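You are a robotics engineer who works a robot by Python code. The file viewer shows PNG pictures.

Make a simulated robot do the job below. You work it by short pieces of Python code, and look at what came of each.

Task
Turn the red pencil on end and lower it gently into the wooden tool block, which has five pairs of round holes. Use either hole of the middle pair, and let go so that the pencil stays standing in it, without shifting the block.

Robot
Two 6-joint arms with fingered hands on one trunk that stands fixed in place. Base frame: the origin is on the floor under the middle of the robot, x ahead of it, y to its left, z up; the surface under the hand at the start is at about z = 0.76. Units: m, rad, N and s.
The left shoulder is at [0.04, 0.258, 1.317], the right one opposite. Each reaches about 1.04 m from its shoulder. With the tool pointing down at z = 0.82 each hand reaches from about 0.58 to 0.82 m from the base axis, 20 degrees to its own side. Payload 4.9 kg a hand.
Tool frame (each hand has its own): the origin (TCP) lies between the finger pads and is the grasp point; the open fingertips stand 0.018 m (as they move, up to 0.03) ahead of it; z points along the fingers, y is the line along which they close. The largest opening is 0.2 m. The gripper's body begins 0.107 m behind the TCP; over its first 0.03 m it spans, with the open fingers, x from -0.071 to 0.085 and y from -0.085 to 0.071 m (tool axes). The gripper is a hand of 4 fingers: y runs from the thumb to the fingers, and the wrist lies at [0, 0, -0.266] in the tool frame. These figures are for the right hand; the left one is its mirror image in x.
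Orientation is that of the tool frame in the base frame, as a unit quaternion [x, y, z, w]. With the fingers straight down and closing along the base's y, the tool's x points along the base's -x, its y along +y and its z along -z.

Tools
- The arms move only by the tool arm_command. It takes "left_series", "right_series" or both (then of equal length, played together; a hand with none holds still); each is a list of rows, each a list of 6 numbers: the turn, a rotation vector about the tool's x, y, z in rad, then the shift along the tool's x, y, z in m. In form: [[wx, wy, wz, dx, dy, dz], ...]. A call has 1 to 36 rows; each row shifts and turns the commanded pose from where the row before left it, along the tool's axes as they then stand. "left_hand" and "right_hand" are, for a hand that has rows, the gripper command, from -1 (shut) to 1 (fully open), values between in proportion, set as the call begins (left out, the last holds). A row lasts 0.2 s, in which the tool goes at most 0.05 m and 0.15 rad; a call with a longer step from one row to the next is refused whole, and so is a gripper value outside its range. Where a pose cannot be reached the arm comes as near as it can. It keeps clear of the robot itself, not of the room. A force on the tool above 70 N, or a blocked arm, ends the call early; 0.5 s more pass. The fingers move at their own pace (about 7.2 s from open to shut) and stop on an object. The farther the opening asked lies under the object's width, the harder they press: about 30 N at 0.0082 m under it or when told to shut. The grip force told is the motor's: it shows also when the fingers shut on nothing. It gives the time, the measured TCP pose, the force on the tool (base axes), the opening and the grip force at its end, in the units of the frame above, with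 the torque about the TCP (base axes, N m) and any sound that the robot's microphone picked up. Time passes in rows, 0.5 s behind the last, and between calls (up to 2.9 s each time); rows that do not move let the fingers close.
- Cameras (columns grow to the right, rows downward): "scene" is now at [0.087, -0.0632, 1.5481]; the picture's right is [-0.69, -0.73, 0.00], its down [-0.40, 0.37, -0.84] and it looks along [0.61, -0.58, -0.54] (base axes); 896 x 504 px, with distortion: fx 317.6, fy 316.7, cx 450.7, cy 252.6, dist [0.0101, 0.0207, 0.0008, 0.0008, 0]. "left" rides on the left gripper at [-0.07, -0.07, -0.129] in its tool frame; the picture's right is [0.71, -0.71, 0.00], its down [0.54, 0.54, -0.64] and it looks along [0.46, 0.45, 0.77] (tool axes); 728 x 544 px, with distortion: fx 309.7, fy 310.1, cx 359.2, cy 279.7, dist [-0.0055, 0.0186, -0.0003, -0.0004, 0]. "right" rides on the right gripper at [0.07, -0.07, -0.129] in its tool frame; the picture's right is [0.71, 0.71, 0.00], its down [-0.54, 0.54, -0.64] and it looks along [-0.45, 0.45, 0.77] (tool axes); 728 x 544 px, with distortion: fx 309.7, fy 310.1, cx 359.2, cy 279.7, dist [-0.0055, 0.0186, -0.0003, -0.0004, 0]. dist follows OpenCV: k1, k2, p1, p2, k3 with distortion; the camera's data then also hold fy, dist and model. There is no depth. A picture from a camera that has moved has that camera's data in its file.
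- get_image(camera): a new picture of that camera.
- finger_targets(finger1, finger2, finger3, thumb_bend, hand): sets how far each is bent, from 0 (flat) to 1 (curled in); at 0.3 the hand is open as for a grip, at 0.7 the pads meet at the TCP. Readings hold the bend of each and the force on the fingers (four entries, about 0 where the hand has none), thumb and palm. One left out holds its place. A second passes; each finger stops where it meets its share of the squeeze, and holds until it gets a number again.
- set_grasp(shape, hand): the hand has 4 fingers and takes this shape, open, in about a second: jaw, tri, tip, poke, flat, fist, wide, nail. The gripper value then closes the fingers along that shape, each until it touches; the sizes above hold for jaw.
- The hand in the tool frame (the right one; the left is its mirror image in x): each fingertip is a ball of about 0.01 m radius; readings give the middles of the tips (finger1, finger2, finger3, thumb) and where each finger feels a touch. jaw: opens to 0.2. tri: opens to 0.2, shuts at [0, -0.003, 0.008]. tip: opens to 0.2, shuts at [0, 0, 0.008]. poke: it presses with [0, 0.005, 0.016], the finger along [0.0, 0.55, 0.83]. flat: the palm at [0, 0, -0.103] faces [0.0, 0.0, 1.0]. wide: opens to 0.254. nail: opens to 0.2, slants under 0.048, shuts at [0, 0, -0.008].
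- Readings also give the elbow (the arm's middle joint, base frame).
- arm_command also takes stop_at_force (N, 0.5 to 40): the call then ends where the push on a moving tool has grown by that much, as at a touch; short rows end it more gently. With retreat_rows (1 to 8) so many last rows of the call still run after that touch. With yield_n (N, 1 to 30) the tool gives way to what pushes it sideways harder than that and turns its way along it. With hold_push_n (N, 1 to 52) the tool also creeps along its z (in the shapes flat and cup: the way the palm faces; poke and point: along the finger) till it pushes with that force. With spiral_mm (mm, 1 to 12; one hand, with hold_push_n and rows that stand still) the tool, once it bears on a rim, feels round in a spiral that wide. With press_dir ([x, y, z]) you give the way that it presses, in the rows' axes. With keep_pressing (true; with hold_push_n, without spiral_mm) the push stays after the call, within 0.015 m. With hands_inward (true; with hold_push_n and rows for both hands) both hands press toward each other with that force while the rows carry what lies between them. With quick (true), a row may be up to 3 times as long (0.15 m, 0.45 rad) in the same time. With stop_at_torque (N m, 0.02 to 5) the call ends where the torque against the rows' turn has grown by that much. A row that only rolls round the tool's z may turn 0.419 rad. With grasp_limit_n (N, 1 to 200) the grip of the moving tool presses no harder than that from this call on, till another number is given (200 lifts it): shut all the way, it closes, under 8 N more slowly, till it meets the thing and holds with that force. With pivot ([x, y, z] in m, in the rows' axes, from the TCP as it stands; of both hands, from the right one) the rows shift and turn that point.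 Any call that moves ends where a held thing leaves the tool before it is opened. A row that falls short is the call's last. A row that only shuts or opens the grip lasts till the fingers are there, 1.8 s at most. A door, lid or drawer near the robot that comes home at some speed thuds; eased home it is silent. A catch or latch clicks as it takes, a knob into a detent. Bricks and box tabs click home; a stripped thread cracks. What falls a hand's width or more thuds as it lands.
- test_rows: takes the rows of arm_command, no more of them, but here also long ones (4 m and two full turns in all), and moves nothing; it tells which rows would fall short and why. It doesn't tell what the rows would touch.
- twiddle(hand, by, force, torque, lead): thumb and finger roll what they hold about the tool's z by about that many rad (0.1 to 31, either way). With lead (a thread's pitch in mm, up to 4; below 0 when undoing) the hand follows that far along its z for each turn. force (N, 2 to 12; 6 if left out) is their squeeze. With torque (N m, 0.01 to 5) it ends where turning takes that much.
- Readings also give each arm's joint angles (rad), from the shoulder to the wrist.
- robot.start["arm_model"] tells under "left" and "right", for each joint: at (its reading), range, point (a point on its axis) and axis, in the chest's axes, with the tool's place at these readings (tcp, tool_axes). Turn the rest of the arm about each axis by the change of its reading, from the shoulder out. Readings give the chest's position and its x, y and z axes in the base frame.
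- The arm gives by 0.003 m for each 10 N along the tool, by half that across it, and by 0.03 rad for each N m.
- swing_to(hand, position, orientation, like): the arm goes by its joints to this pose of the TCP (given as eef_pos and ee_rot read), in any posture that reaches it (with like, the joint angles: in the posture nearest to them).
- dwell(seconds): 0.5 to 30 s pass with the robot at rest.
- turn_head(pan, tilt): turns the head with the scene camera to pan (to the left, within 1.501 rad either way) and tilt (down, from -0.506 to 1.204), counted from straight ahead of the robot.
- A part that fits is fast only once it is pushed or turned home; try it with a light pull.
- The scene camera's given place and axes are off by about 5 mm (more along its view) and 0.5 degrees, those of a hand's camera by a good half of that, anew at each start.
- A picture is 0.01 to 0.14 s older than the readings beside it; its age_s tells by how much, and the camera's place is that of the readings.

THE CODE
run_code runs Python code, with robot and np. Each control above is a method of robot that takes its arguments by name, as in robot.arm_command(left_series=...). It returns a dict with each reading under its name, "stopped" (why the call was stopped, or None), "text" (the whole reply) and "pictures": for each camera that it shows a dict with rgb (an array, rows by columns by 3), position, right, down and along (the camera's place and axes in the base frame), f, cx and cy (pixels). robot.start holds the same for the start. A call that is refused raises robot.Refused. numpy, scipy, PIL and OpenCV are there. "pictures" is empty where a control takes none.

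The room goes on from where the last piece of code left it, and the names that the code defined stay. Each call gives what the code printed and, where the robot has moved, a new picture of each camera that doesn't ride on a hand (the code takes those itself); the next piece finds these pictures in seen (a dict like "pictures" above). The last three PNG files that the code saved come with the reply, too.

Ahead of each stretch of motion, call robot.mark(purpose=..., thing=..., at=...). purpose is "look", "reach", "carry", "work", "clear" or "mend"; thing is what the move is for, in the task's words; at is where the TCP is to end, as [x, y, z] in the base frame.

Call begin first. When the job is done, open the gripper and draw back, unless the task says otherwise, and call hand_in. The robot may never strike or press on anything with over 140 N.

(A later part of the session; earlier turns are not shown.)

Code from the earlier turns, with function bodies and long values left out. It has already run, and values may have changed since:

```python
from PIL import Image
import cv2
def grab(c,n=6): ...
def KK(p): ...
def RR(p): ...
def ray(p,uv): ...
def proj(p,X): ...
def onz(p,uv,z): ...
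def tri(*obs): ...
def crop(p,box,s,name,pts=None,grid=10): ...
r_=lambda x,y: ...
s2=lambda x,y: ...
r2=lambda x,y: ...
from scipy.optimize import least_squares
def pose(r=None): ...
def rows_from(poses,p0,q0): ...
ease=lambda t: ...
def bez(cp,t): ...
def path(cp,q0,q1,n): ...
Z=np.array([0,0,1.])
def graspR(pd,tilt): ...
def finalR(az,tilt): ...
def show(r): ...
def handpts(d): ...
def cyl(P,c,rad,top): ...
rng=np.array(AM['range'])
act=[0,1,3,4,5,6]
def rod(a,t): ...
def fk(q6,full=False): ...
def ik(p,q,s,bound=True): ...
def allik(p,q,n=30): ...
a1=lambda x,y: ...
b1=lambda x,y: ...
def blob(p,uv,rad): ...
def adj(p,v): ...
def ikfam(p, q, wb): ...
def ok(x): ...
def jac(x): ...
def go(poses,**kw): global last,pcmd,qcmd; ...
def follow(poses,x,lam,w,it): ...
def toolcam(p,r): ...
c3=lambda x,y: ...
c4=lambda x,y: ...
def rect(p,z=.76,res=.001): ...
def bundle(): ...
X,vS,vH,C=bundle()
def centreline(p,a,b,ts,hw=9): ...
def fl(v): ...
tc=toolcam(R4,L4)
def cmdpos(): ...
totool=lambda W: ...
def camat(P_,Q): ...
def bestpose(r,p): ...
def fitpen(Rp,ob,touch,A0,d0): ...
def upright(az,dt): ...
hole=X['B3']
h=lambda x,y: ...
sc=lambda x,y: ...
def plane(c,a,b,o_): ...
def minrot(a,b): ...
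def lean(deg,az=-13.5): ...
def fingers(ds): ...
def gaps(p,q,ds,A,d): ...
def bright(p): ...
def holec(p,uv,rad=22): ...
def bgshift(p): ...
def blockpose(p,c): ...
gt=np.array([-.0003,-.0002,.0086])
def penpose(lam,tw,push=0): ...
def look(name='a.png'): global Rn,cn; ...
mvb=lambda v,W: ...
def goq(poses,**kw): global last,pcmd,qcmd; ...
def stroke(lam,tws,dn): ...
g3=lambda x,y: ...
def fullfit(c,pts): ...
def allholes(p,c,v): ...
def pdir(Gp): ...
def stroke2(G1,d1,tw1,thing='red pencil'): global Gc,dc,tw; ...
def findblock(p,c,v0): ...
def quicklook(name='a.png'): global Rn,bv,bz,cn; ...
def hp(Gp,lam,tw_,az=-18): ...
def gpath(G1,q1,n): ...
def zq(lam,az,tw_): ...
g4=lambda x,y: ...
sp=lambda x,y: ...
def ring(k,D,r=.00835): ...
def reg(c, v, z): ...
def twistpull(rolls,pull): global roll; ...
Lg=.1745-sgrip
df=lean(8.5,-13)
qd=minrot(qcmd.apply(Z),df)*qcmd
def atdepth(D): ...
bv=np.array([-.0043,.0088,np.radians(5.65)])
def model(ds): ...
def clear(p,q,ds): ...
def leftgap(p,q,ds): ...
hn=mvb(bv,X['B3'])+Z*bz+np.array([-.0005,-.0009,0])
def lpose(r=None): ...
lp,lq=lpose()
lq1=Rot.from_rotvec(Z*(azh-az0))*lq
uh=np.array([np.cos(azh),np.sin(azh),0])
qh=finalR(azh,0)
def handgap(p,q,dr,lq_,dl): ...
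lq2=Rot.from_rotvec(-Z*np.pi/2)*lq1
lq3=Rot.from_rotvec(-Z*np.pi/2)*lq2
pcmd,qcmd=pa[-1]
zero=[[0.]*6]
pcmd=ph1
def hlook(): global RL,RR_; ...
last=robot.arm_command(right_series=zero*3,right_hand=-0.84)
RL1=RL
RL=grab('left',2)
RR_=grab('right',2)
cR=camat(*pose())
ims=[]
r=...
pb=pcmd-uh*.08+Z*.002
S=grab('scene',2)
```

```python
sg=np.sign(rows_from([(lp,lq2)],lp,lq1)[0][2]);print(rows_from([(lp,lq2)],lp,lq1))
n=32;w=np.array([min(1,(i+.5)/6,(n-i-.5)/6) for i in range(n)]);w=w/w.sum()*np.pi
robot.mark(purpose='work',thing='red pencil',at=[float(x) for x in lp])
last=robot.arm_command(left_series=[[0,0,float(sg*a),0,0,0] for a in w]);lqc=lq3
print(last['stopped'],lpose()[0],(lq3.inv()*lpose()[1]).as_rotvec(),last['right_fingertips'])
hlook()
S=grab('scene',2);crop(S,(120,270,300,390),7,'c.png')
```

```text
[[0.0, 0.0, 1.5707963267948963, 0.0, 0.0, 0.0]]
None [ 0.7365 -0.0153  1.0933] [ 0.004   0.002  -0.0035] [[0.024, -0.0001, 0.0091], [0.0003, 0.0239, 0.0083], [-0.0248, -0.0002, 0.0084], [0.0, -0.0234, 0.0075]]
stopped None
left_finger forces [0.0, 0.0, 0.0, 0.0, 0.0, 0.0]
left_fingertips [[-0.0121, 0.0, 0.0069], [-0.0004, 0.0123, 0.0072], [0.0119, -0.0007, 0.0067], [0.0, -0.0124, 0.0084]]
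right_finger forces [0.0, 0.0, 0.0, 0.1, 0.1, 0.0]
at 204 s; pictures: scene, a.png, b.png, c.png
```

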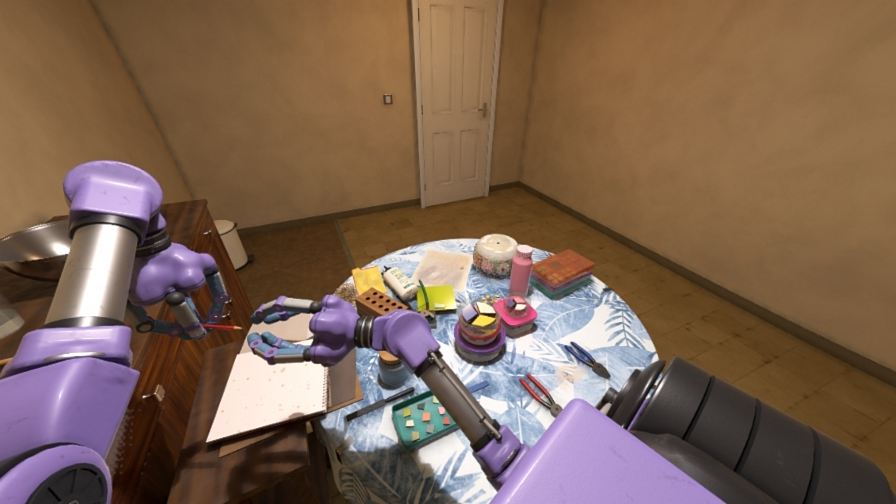

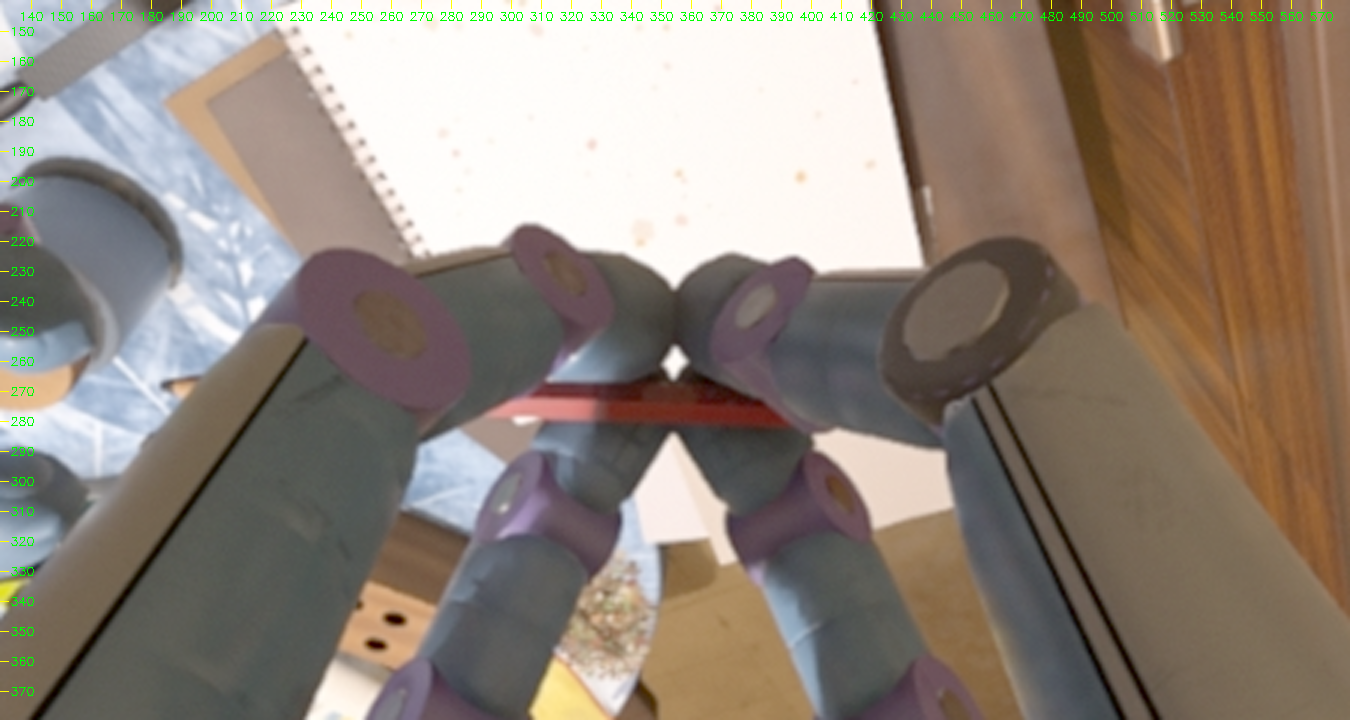

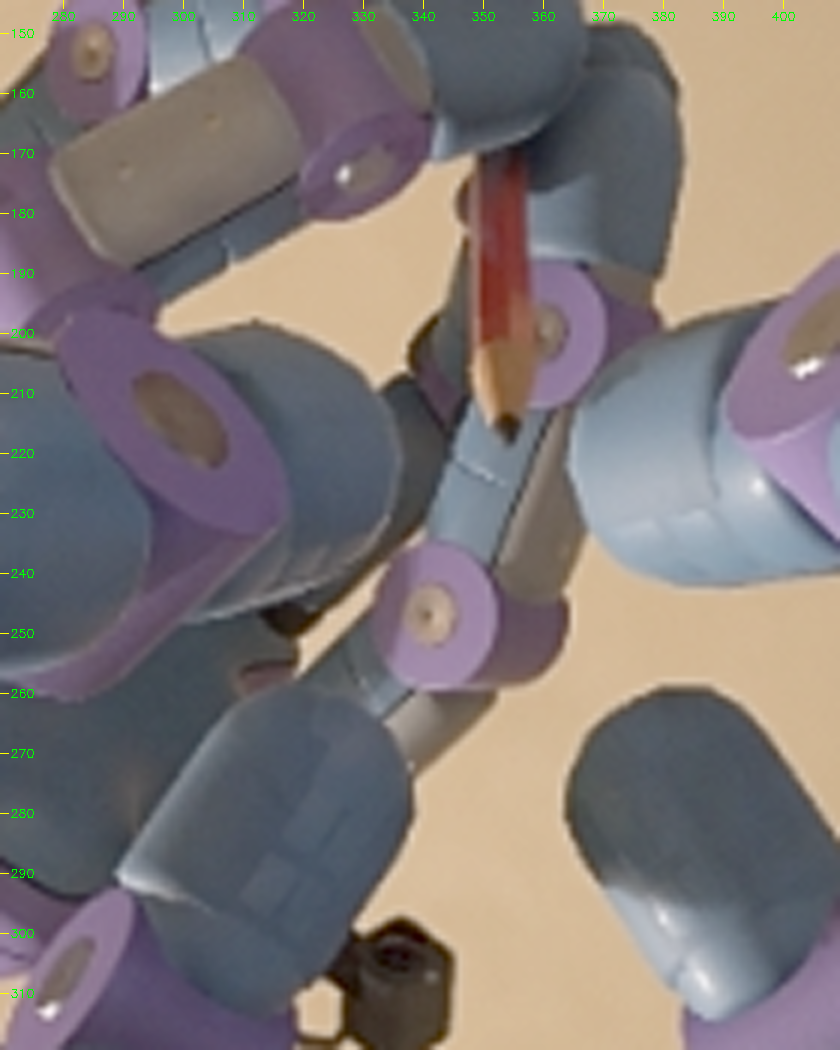

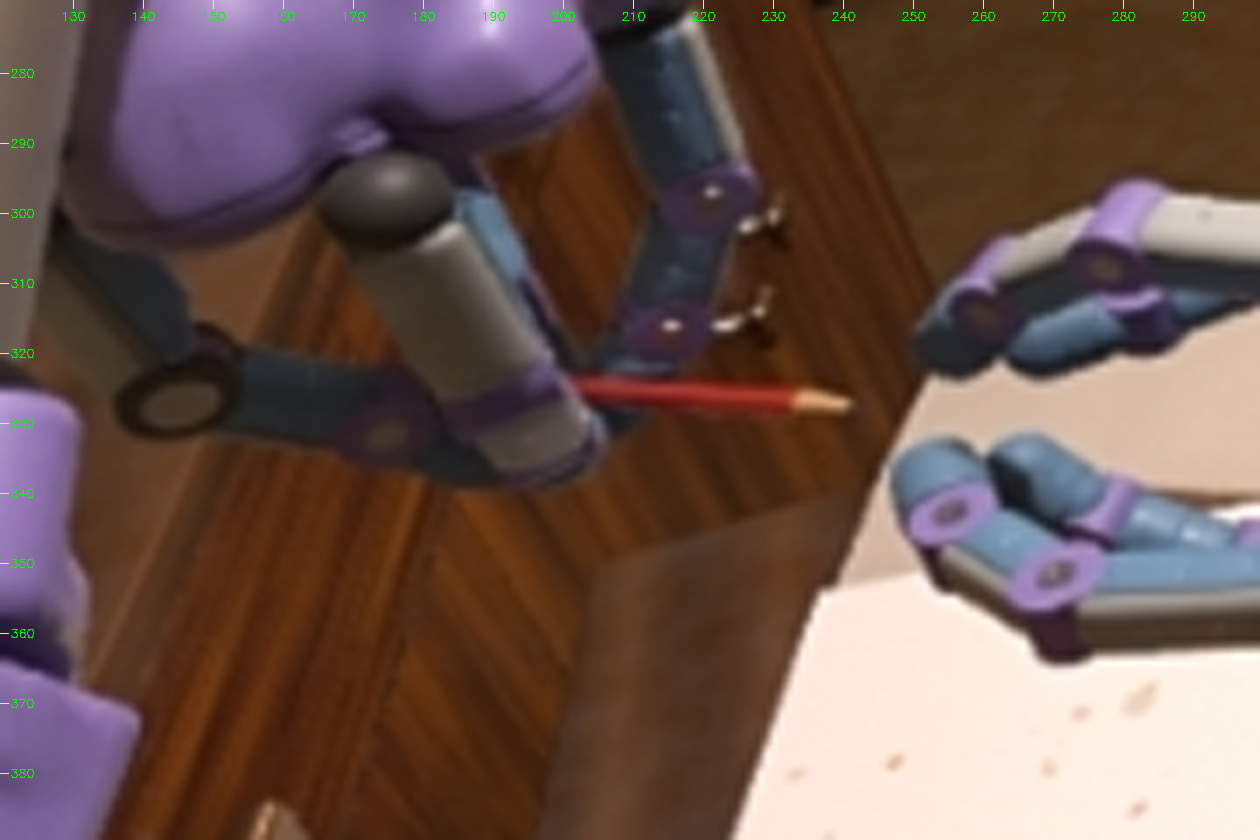

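```python
RL=grab('left',1);RR_=grab('right',1);S=grab('scene',1)
crop(bright(RL),(170,250,430,300),5,'a.png');crop(bright(RR_),(320,110,390,240),7,'b.png')
cR=camat(*pose());P_,Q_=pose()
for o in ([(cR,(354.5,217.5)),(RL,(184,268.5))],[(cR,(354.5,217.5)),(adj(S,vS),(242.5,327.5))],[(cR,(354.5,217.5)),(RL,(184+4,268.5-4))]):
    T_,e=tri(*o);print(T_,e,Q_.inv().apply(T_-P_),(T_-lp)@uh)
print(tri((cR,(347.5,220.5)),(adj(S,vS),(239,325.5))))
print(proj(tc,[[0,0,z] for z in(.03,.04,.05,.06,.1,.13)]))
for s in (.07,.075,.08,.085):print(s,[handgap(pcmd+uh*s,qh,d,lq3,.012)[0] for d in(.024,.02,.011)])
```

```text
[ 0.6716 -0.0777  1.0935] [0.0011768073677386594, 0.0011768073677388246] [ 0.0022 -0.0006  0.0424] -0.09098165479922347
[ 0.6711 -0.0787  1.0934] [0.0013220068494863508, 0.001322006849486444] [ 0.0024 -0.0009  0.0414] -0.09197493929307965
[ 0.6725 -0.0741  1.0942] [0.00023739378279975034, 0.00023739378279985296] [0.0015 0.0014 0.0456] -0.0877940552594273
(array([ 0.674 , -0.0755,  1.0994]), [0.000901966915973773, 0.0009019669159739898])
[[350.5274 230.4655]
 [350.7266 221.9731]
 [350.9103 214.1361]
 [351.0802 206.8814]
 [351.6488 182.5537]
 [351.9864 168.0699]]
0.07 [np.float64(0.008), np.float64(0.008), np.float64(0.01)]
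0.075 [np.float64(0.003), np.float64(0.003), np.float64(0.005)]
0.08 [np.float64(-0.001), np.float64(-0.001), np.float64(0.001)]
0.085 [np.float64(-0.006), np.float64(-0.006), np.float64(-0.004)]
at 207 s; pictures: a.png, b.png
```

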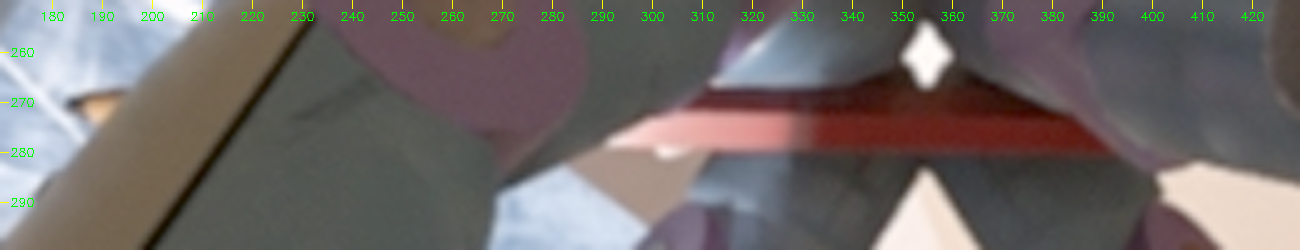

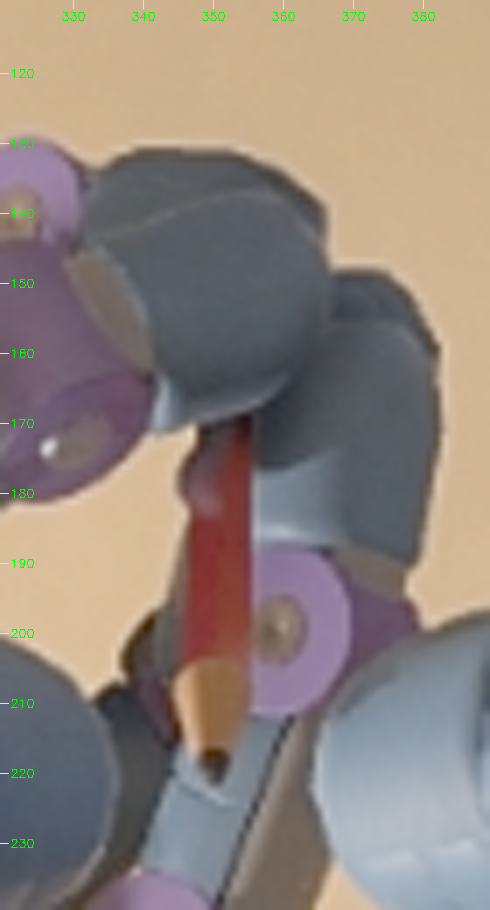

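```python
pg=pcmd+uh*.076+Z*.0005
robot.mark(purpose='reach',thing='red pencil',at=[float(x) for x in pg])
goq(path([pcmd,pg],qh,qh,9),right_hand=-0.8)
print(last['right_fingertips'],last['right_finger forces'],pose()[0]-pcmd)
last=robot.arm_command(right_series=zero*4,right_hand=-1,grasp_limit_n=6)
for i in range(5):
    f=last['right_finger forces'];print(last['time_s'],f,last['right_fingertips'])
    if min(f[0],f[1],f[2],f[4])>1.5:break
    last=robot.arm_command(right_series=zero*2)
hlook()
S=grab('scene',2);crop(S,(120,270,300,390),7,'c.png')
```

```text
[[0.0188, 0.0004, 0.0077], [0.0001, 0.0194, 0.008], [-0.0201, -0.0004, 0.0079], [0.0009, -0.0193, 0.0086]] [0.0, 0.0, 0.0, 0.1, 0.0, 0.1] [-0.0004 -0.0006  0.0017]
211.1 [6.3, 5.5, 6.3, 0.0, 5.0, 0.0] [[0.0107, -0.0002, 0.0089], [0.0001, 0.0117, 0.0079], [-0.0111, -0.0005, 0.0076], [0.0005, -0.0115, 0.008]]
stopped stopped in row 4 (left hand): the held thing left the tool; the commanded pose is now the measured one
left_finger forces [0.1, 0.0, 0.0, 0.1, 0.1, 0.0]
left_fingertips [[-0.0133, 0.0, 0.0077], [0.0001, 0.0142, 0.0078], [0.0139, -0.0011, 0.0078], [-0.0004, -0.0137, 0.0077]]
right_finger forces [6.3, 5.5, 6.3, 0.0, 5.0, 0.0]
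stopped in row 4 (left hand) the held thing left the tool; the commanded pose is now the measured one
at 212 s; pictures: scene, a.png, b.png, c.png
```

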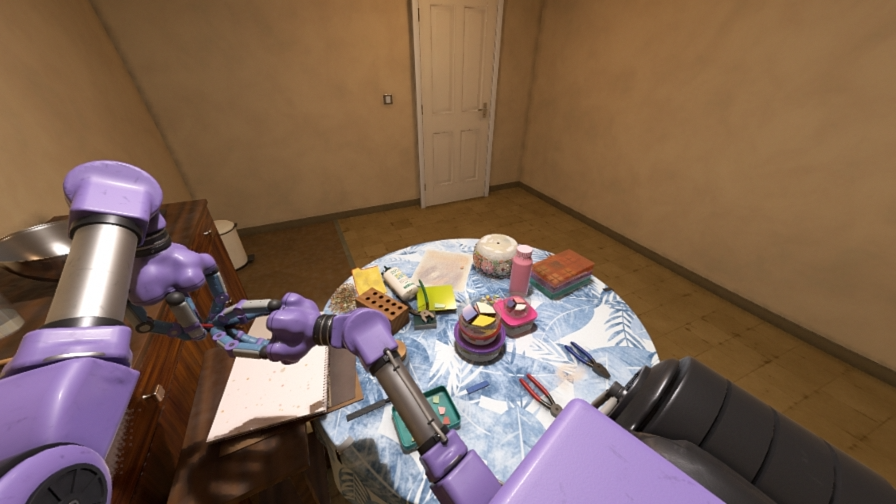

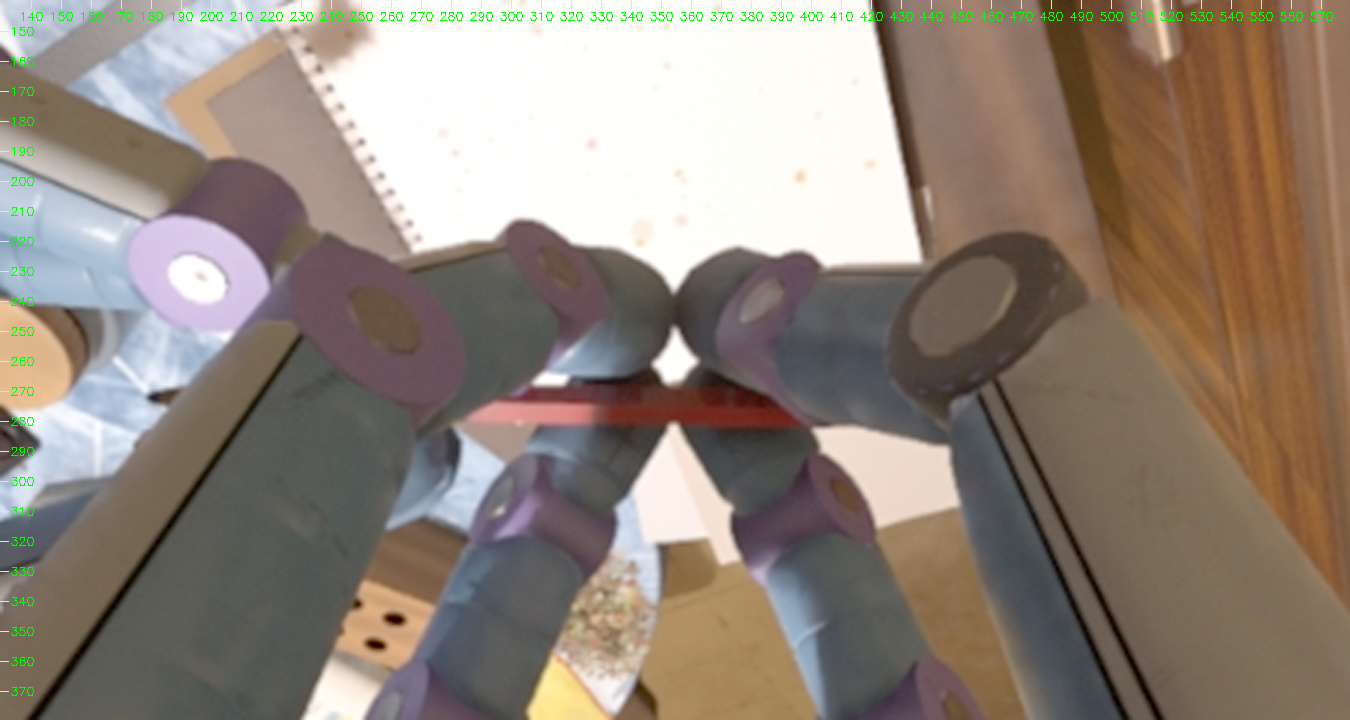

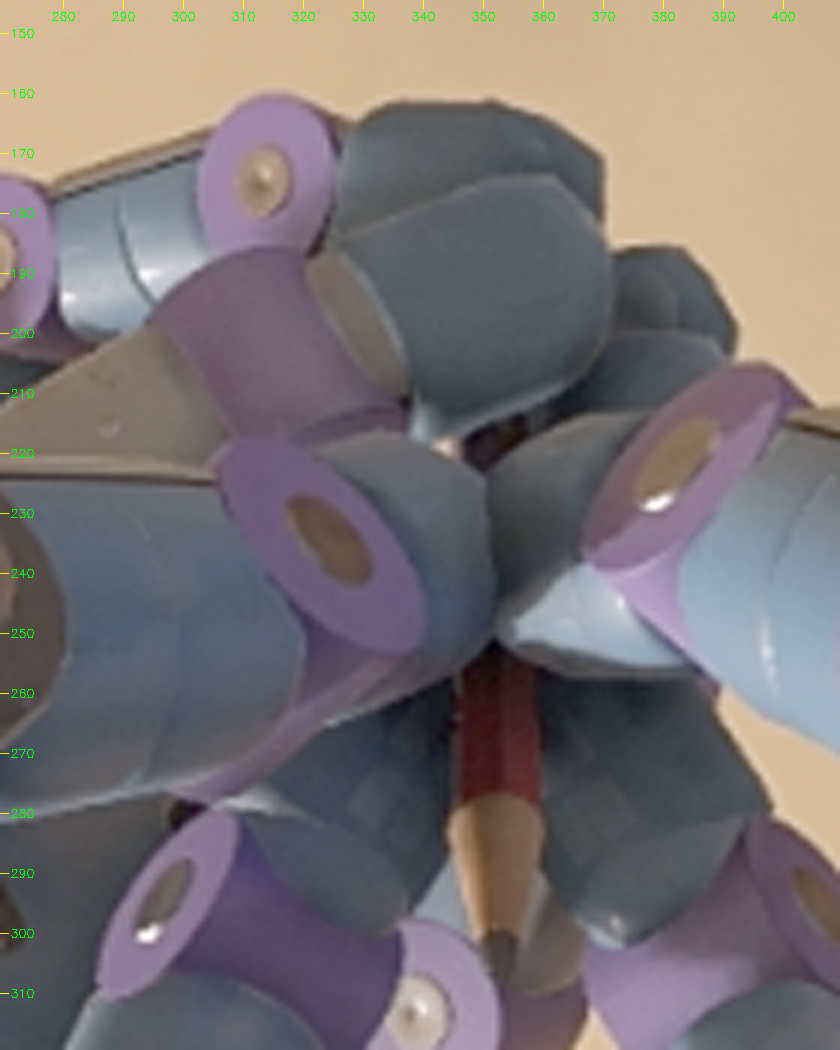

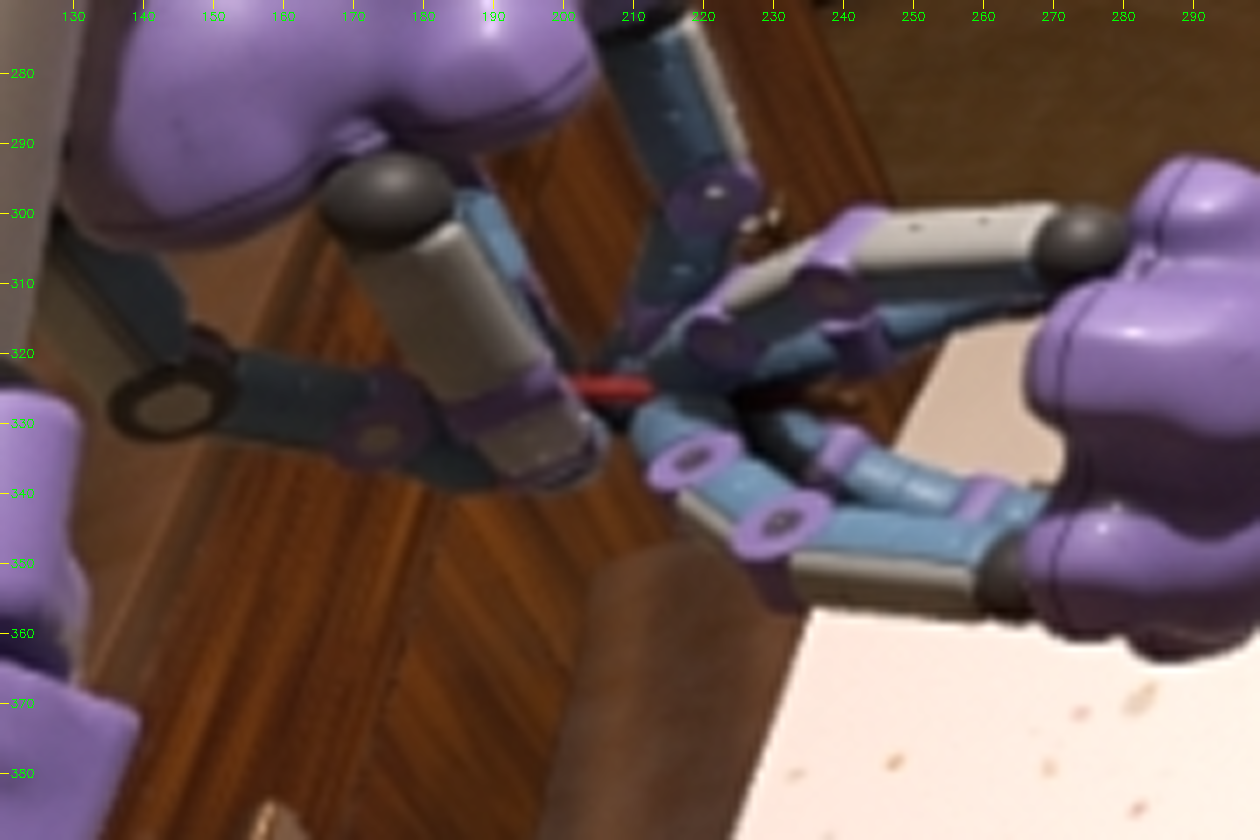

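```python
old=pcmd.copy();cp_=cmdpos();print(cp_-old,(qh.inv()*pose()[1]).as_rotvec(),pose()[0]-old)
RR_=grab('right',2);crop(bright(RR_),(320,240,390,320),10,'a.png',proj(tc,[gt-Z*s for s in(.04,.042,.044,.046)]))
print(df,qd.apply(Z),qd.apply([1,0,0]),np.degrees((qh.inv()*qd).magnitude()),Lg,hn,mvb(bv,X['B3']),bv)
Lg=.1745-.043;hn=mvb(bv,X['B3']);hn[2]=hole[2]
pe=atdepth(-.035);print(pe)
ps=path([pcmd,pcmd-uh*.03-Z*.05,pe+Z*.09+np.array([-.03,.1,0]),pe],qh,qd,26)
s=np.array(last['right_joint angles'])[act]
for i,(p,q) in enumerate(ps):
    s,e=ik(p,q,s);print(i,np.round(p,3),np.round(p+q.apply(gt+Z*Lg),3),np.round(s,2),round(e,4),handgap(p,q,.011,lq3,min(.014+.0028*(i+4),.06)))
rw=np.array(rows_from(ps,pcmd,qh));print(np.linalg.norm(rw[:,:3],axis=1).max(),np.linalg.norm(rw[:,3:],axis=1).max())
print(robot.test_rows(right_series=rw.tolist())['text']);print(rng)
```

```text
[[-0.0014 -0.0009  0.0009]
 [-0.001  -0.0001  0.0013]
 [-0.0007  0.0002  0.0011]
 [-0.0011  0.      0.0017]] [-0.0004 -0.0034  0.0047] [-0.0005 -0.0005  0.0016]
[ 0.144  -0.0332 -0.989 ] [ 0.144  -0.0332 -0.989 ] [-0.9603  0.2367 -0.1478] 96.87114123173642 0.14059660647775513 [ 0.8165 -0.4426  0.826 ] [ 0.8137 -0.4416  0.8285] [-0.0087  0.0055  0.0797]
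[ 0.7854 -0.4348  1.002 ]
0 [ 0.696 -0.056  1.093] [0.797 0.041 1.093] [ 0.16 -0.06  1.85  1.37 -1.03 -2.27] 0.0 [0.001 0.002]
1 [ 0.695 -0.057  1.091] [0.798 0.039 1.089] [ 0.15 -0.07  1.87  1.33 -1.03 -2.24] 0.0 [0.002 0.001]
2 [ 0.694 -0.059  1.089] [0.798 0.035 1.082] [ 0.15 -0.07  1.88  1.29 -1.05 -2.18] 0.0 [ 0.003 -0.   ]
3 [ 0.693 -0.062  1.085] [0.799 0.029 1.074] [ 0.14 -0.08  1.9   1.22 -1.07 -2.11] 0.0 [ 0.005 -0.001]
4 [ 0.693 -0.068  1.082] [0.8   0.021 1.064] [ 0.14 -0.08  1.93  1.16 -1.1  -2.02] 0.0 [ 0.008 -0.001]
5 [ 0.693 -0.076  1.078] [0.802 0.009 1.054] [ 0.15 -0.08  1.95  1.09 -1.14 -1.91] 0.0 [ 0.01  -0.001]
6 [ 0.694 -0.087  1.075] [ 0.804 -0.007  1.042] [ 0.16 -0.07  1.97  1.03 -1.2  -1.79] 0.0 [0.011 0.004]
7 [ 0.696 -0.101  1.072] [ 0.806 -0.026  1.031] [ 0.18 -0.06  1.99  0.98 -1.27 -1.67] 0.0 [0.014 0.013]
8 [ 0.699 -0.119  1.07 ] [ 0.809 -0.049  1.019] [ 0.21 -0.03  1.99  0.94 -1.35 -1.54] 0.0 [0.023 0.028]
9 [ 0.703 -0.139  1.068] [ 0.812 -0.076  1.007] [ 0.25  0.01  1.99  0.93 -1.45 -1.4 ] 0.0 [0.035 0.045]
10 [ 0.708 -0.163  1.066] [ 0.815 -0.105  0.996] [ 0.3   0.06  1.97  0.94 -1.55 -1.27] 0.0 [0.048 0.064]
11 [ 0.715 -0.188  1.065] [ 0.817 -0.137  0.984] [ 0.35  0.1   1.94  0.97 -1.65 -1.15] 0.0 [0.062 0.086]
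12 [ 0.722 -0.215  1.063] [ 0.82  -0.171  0.973] [ 0.41  0.15  1.89  1.01 -1.76 -1.05] 0.0 [0.077 0.111]
13 [ 0.729 -0.243  1.061] [ 0.822 -0.206  0.963] [ 0.47  0.19  1.83  1.05 -1.86 -0.95] 0.0 [0.091 0.138]
14 [ 0.737 -0.271  1.058] [ 0.823 -0.24   0.952] [ 0.54  0.22  1.76  1.09 -1.96 -0.87] 0.0 [0.109 0.167]
15 [ 0.745 -0.298  1.054] [ 0.823 -0.273  0.941] [ 0.6   0.24  1.67  1.11 -2.04 -0.81] 0.0 [0.131 0.195]
16 [ 0.752 -0.324  1.05 ] [ 0.823 -0.304  0.93 ] [ 0.66  0.26  1.58  1.13 -2.12 -0.76] 0.0 [0.148 0.221]
17 [ 0.759 -0.347  1.045] [ 0.821 -0.333  0.92 ] [ 0.73  0.27  1.48  1.13 -2.18 -0.73] 0.0 [0.161 0.246]
18 [ 0.765 -0.368  1.038] [ 0.82  -0.359  0.91 ] [ 0.78  0.27  1.38  1.12 -2.22 -0.71] 0.0 [0.176 0.269]
19 [ 0.771 -0.387  1.032] [ 0.817 -0.381  0.9  ] [ 0.84  0.27  1.27  1.09 -2.24 -0.7 ] 0.0 [0.189 0.289]
20 [ 0.775 -0.402  1.024] [ 0.815 -0.399  0.89 ] [ 0.89  0.27  1.17  1.05 -2.25 -0.7 ] 0.0 [0.201 0.306]
21 [ 0.779 -0.414  1.018] [ 0.812 -0.414  0.881] [ 0.94  0.27  1.07  1.01 -2.24 -0.7 ] 0.0 [0.212 0.321]
22 [ 0.782 -0.423  1.011] [ 0.81  -0.425  0.874] [ 0.98  0.26  0.99  0.97 -2.23 -0.71] 0.0 [0.219 0.332]
23 [ 0.784 -0.43   1.006] [ 0.808 -0.433  0.868] [ 1.01  0.26  0.92  0.94 -2.21 -0.72] 0.0 [0.224 0.34 ]
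24 [ 0.785 -0.434  1.003] [ 0.806 -0.438  0.865] [ 1.03  0.26  0.87  0.91 -2.2  -0.73] 0.0 [0.227 0.344]
25 [ 0.785 -0.435  1.002] [ 0.806 -0.44   0.863] [ 1.04  0.26  0.85  0.9  -2.19 -0.74] 0.0 [0.228 0.346]
0.09734916983580666 0.029075757424835036
every row is in reach
right fingertips at the last pose, as now bent (base frame): [[0.776, -0.432, 0.992], [0.789, -0.423, 0.993], [0.797, -0.438, 0.995], [0.784, -0.446, 0.993]]
[[-1.1519  2.9671]
 [-0.4014  2.5656]
 [ 0.      0.    ]
 [ 0.0349  2.5133]
 [-2.8623  2.8623]
 [-2.8623  2.8623]
 [-3.002   3.002 ]]
at 217 s; pictures: scene, a.png
```

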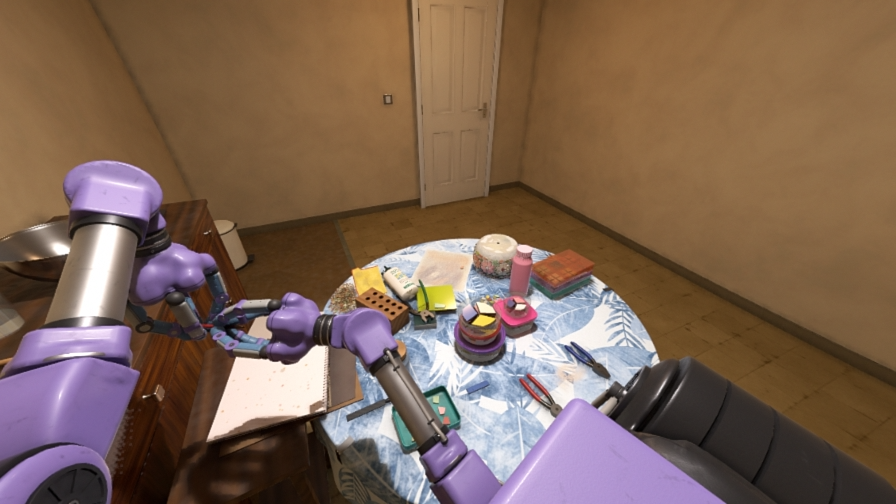

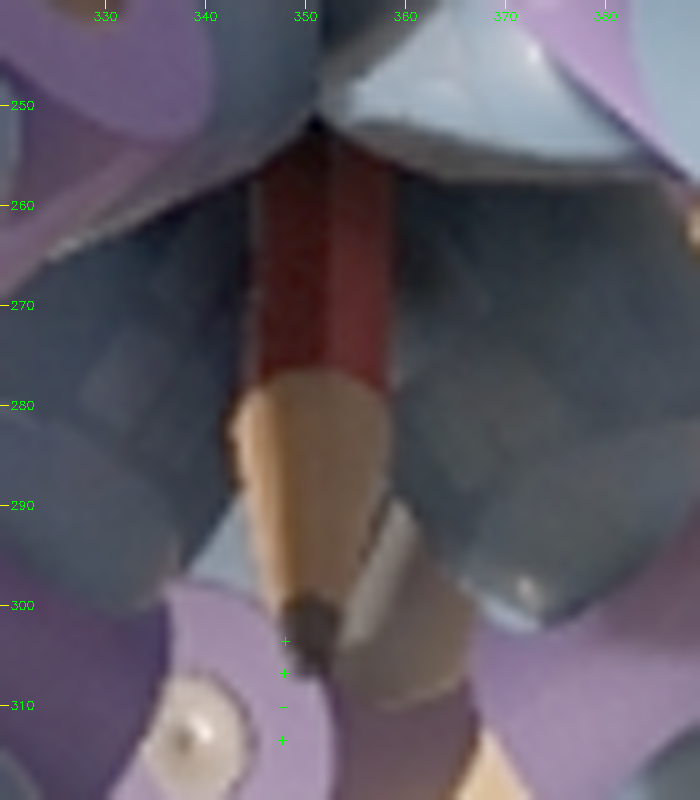

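```python
pcmd=cp_.mean(0);Lg=.1325;pe=atdepth(-.03)
ps=[(pcmd,qh)]*8+path([pcmd,pcmd-uh*.03-Z*.04,pe+Z*.09+np.array([-.03,.1,0]),pe],qh,qd,26)
lp1=lp+Z*.07+np.array([-.02,.02,0])
pl=[(lp,lq3)]*5+path([lp,lp+Z*.05,lp+Z*.06,lp1],lq3,lq3,12);pl+=[pl[-1]]*(len(ps)-len(pl))
rl=rows_from(pl,lp,lq3);t_=robot.test_rows(right_series=rows_from(ps,pcmd,qh),left_series=rl)['text'];print(t_)
if t_.startswith('every row'):
    robot.mark(purpose='carry',thing='red pencil',at=[float(x) for x in pe])
    goq(ps,left_series=rl,left_hand=0.0);lp=lp1
    print(pose()[0]-pcmd,(qcmd.inv()*pose()[1]).as_rotvec())
    quicklook()
    S=grab('scene',3);crop(S,(330,220,450,340),8,'c.png')
```

```text
left hand would fall short: row 14, 15, 16 (row 14: joint 2, 5 at its end (1 is at the shoulder); short by 0.005 m and 0.0 rad; no clear posture reaches the last pose from here; it does with the tool turned by [-0.524, 0.0, 0.0] rad about the base axes)
left fingertips at the last pose, as now bent (base frame): [[0.703, 0.005, 1.154], [0.716, -0.009, 1.154], [0.73, 0.005, 1.154], [0.716, 0.019, 1.154]]
right fingertips at the last pose, as now bent (base frame): [[0.778, -0.432, 0.987], [0.791, -0.423, 0.988], [0.799, -0.438, 0.989], [0.786, -0.445, 0.988]]
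at 220 s; pictures: scene
```

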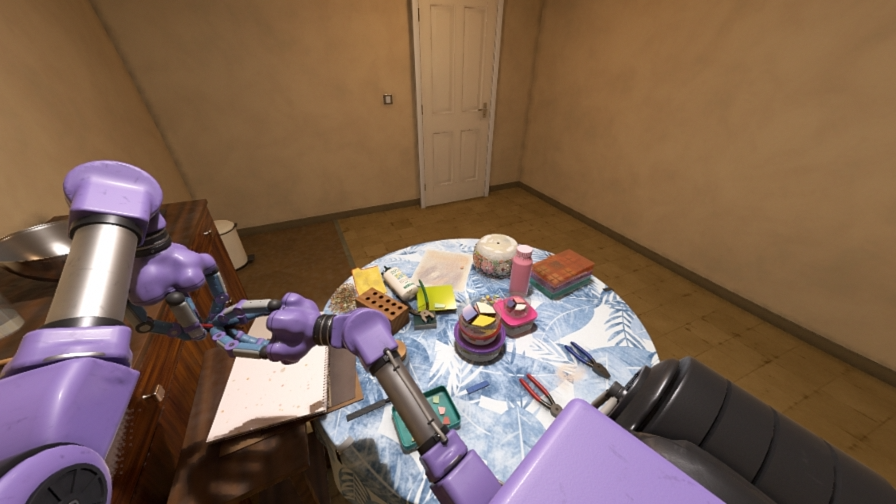

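```python
for off in ([0,0,.045],[.005,-.003,.04],[0,0,.03]):
    lp1=lp+off
    pl=[(lp,lq3)]*5+path([lp,lp1],lq3,lq3,7);pl+=[pl[-1]]*(len(ps)-len(pl))
    rl=rows_from(pl,lp,lq3);t_=robot.test_rows(right_series=rows_from(ps,pcmd,qh),left_series=rl)['text'];print(off,t_)
    if t_.startswith('every row'):break
if t_.startswith('every row'):
    robot.mark(purpose='carry',thing='red pencil',at=[float(x) for x in pe])
    goq(ps,left_series=rl,left_hand=0.0);lp=lp1
    print(pose()[0]-pcmd,(qcmd.inv()*pose()[1]).as_rotvec())
    quicklook()
    S=grab('scene',3);crop(S,(330,220,450,340),8,'c.png')
```

```text
[0, 0, 0.045] every row is in reach
left fingertips at the last pose, as now bent (base frame): [[0.723, -0.015, 1.129], [0.736, -0.029, 1.129], [0.75, -0.015, 1.129], [0.737, -0.001, 1.129]]
right fingertips at the last pose, as now bent (base frame): [[0.778, -0.432, 0.987], [0.791, -0.423, 0.988], [0.799, -0.438, 0.989], [0.786, -0.445, 0.988]]
[ 0.0018  0.0001 -0.0033] [-0.0073  0.0062 -0.0037]
t 231.2 F None [0.4, -0.1, -0.5] T [0.04, -0.03, 0.03] [6.2, 6.2, 5.5, 0.1, 5.2, 0.0] None []
  block mm [-11.6   5.8] z 2.0 yaw 4.63 res 0.2 6 of 7
at 232 s; pictures: scene, a.png, c.png
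```

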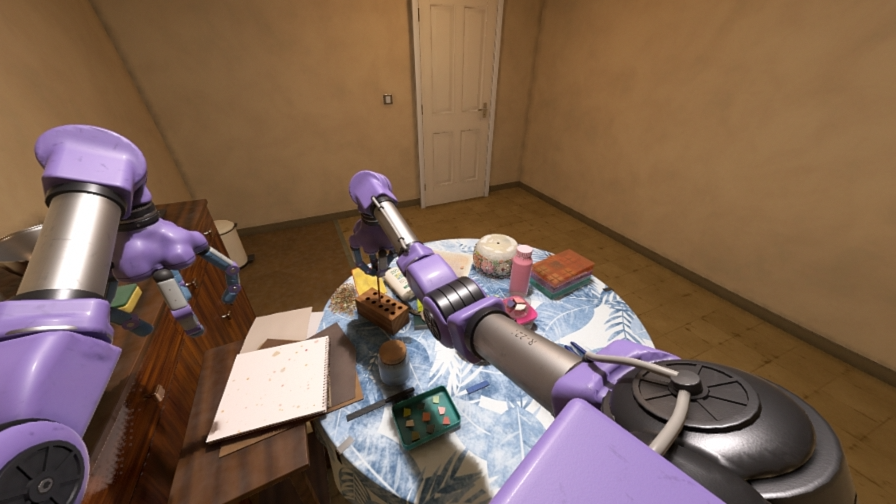

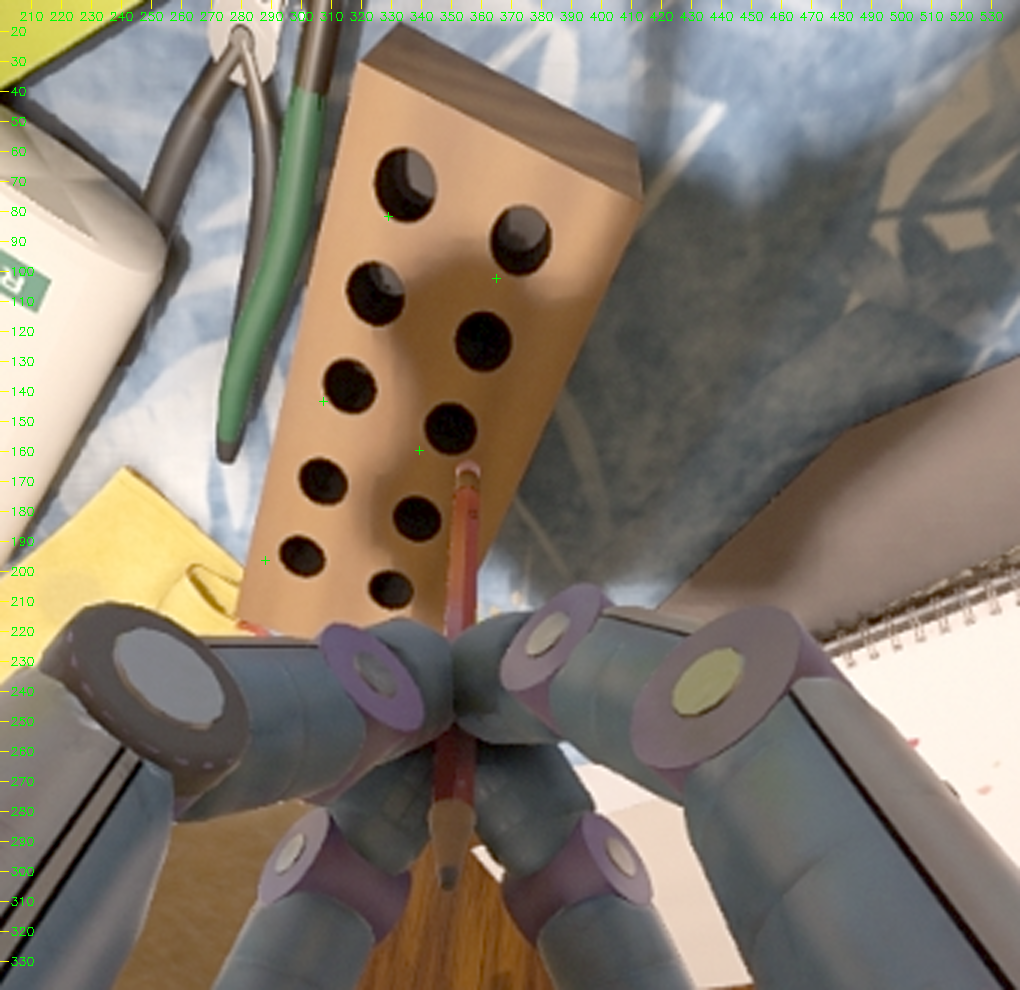

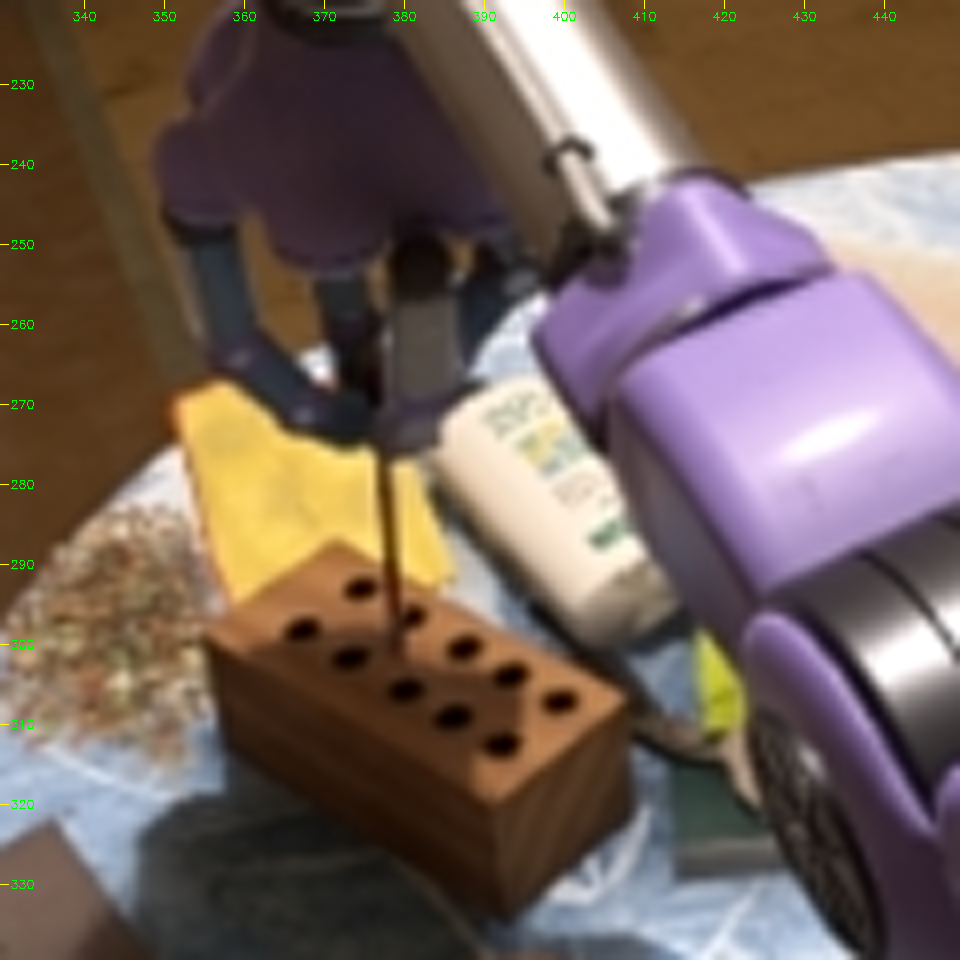

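```python
Rn=grab('right',4);S=grab('scene',6);bv,bz=findblock(Rn,cn,bv)
hn=mvb(bv,X['B3'])+Z*bz
Sc=adj(S,vS);Sc['position']=Sc['position']+hn-onz(Sc,(380.2,305.7),hn[2])
G_=pcmd+pose()[1].apply(gt)
o=least_squares(lambda E:np.r_[proj(cn,E)[0]-(355.5,166.8),proj(Sc,E)[0]-(379.3,301),(np.linalg.norm(E-G_)-Lg)*1000],G_+df*Lg,x_scale=.001);E=o.x
print(E,o.fun,hn,E-hn,'in tool',pose()[1].inv().apply(E-pcmd),'dir',(E-G_)/Lg)
crop(bright(Rn),(325,130,385,200),14,'a.png',proj(cn,[E,hn]));crop(bright(S),(365,285,395,315),28,'b.png',proj(Sc,[E,hn]))
```

```text
block mm [-11.6   5.8] z 1.9 yaw 4.63 res 0.23 6 of 7
[ 0.8065 -0.4346  0.8585] [-0.0973 -0.2824 -1.0963 -0.161  -0.0649] [ 0.8108 -0.4413  0.8304] [-0.0043  0.0067  0.028 ] in tool [0.0001 0.0039 0.141 ] dir [ 0.144   0.0063 -0.9891]
at 236 s; pictures: a.png, b.png
```

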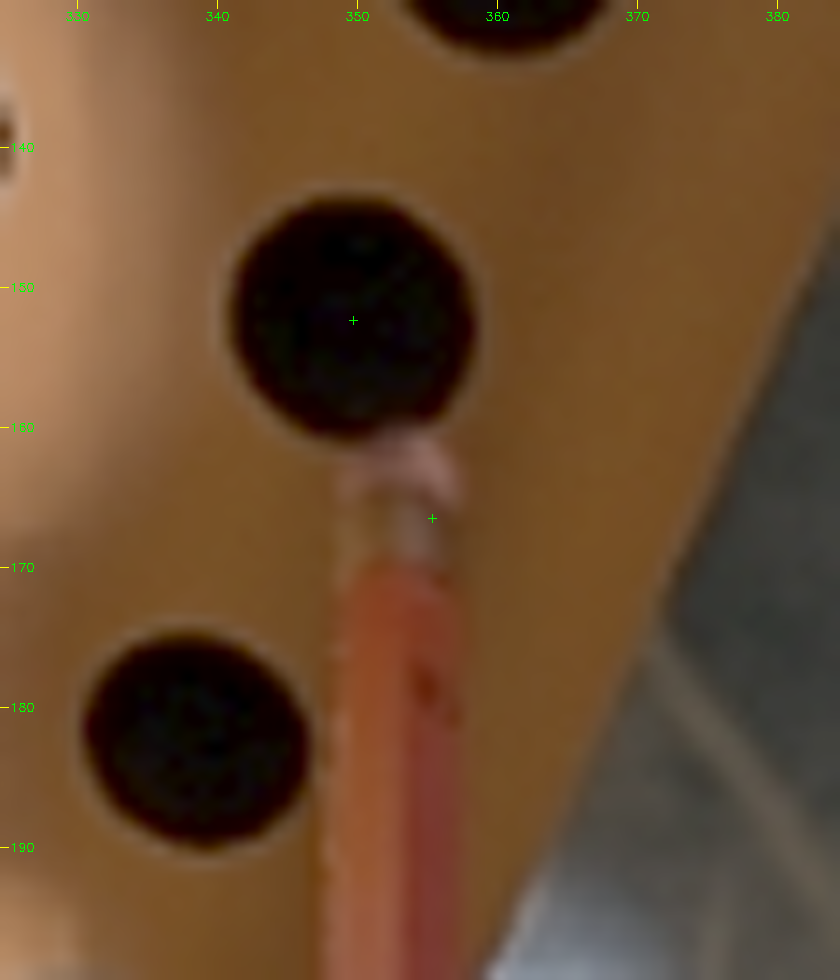

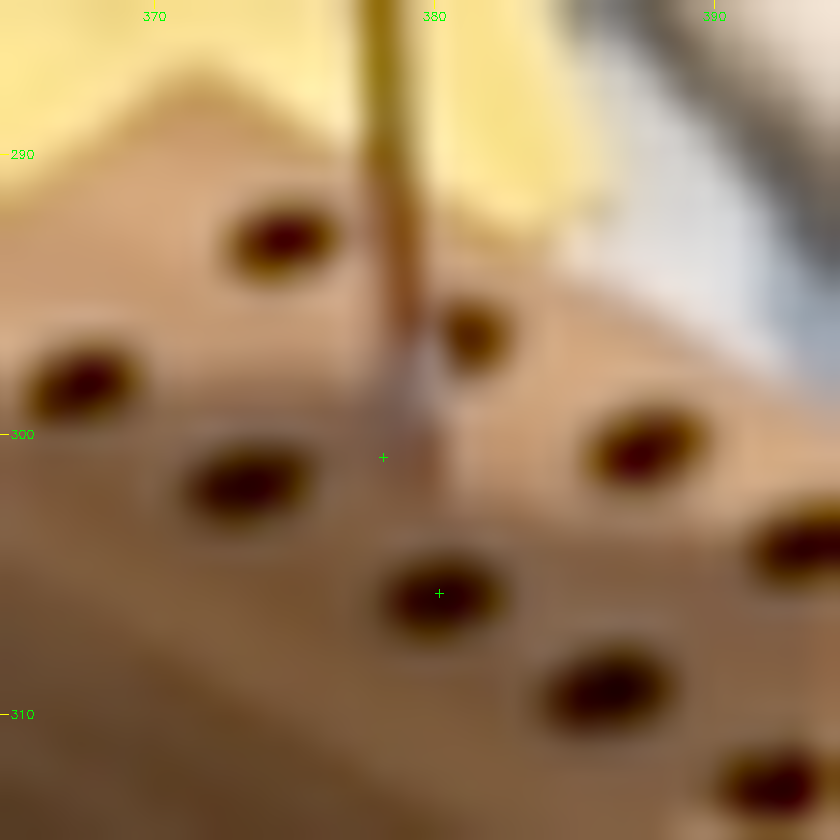

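```python
Rn=grab('right',4);S=grab('scene',6)
o=least_squares(lambda E:np.r_[proj(cn,E)[0]-(353,163.6),proj(Sc,E)[0]-(379.3,301.5),(np.linalg.norm(E-G_)-Lg)*1000],G_+df*Lg,x_scale=.001);E=o.x
print(E,o.fun,hn,E-hn,'in tool',pose()[1].inv().apply(E-pcmd),'dir',(E-G_)/Lg)
crop(bright(Rn),(325,130,385,200),14,'a.png',proj(cn,[E,hn]));crop(bright(S),(365,285,395,315),28,'b.png',proj(Sc,[E,hn]))
```

```text
[ 0.8054 -0.4376  0.8581] [ 0.145  -0.0858 -0.1127 -0.8373  0.1388] [ 0.8108 -0.4413  0.8304] [-0.0054  0.0037  0.0277] in tool [0.0005 0.0008 0.1412] dir [ 0.1358 -0.0161 -0.9917]
at 240 s; pictures: a.png, b.png
```

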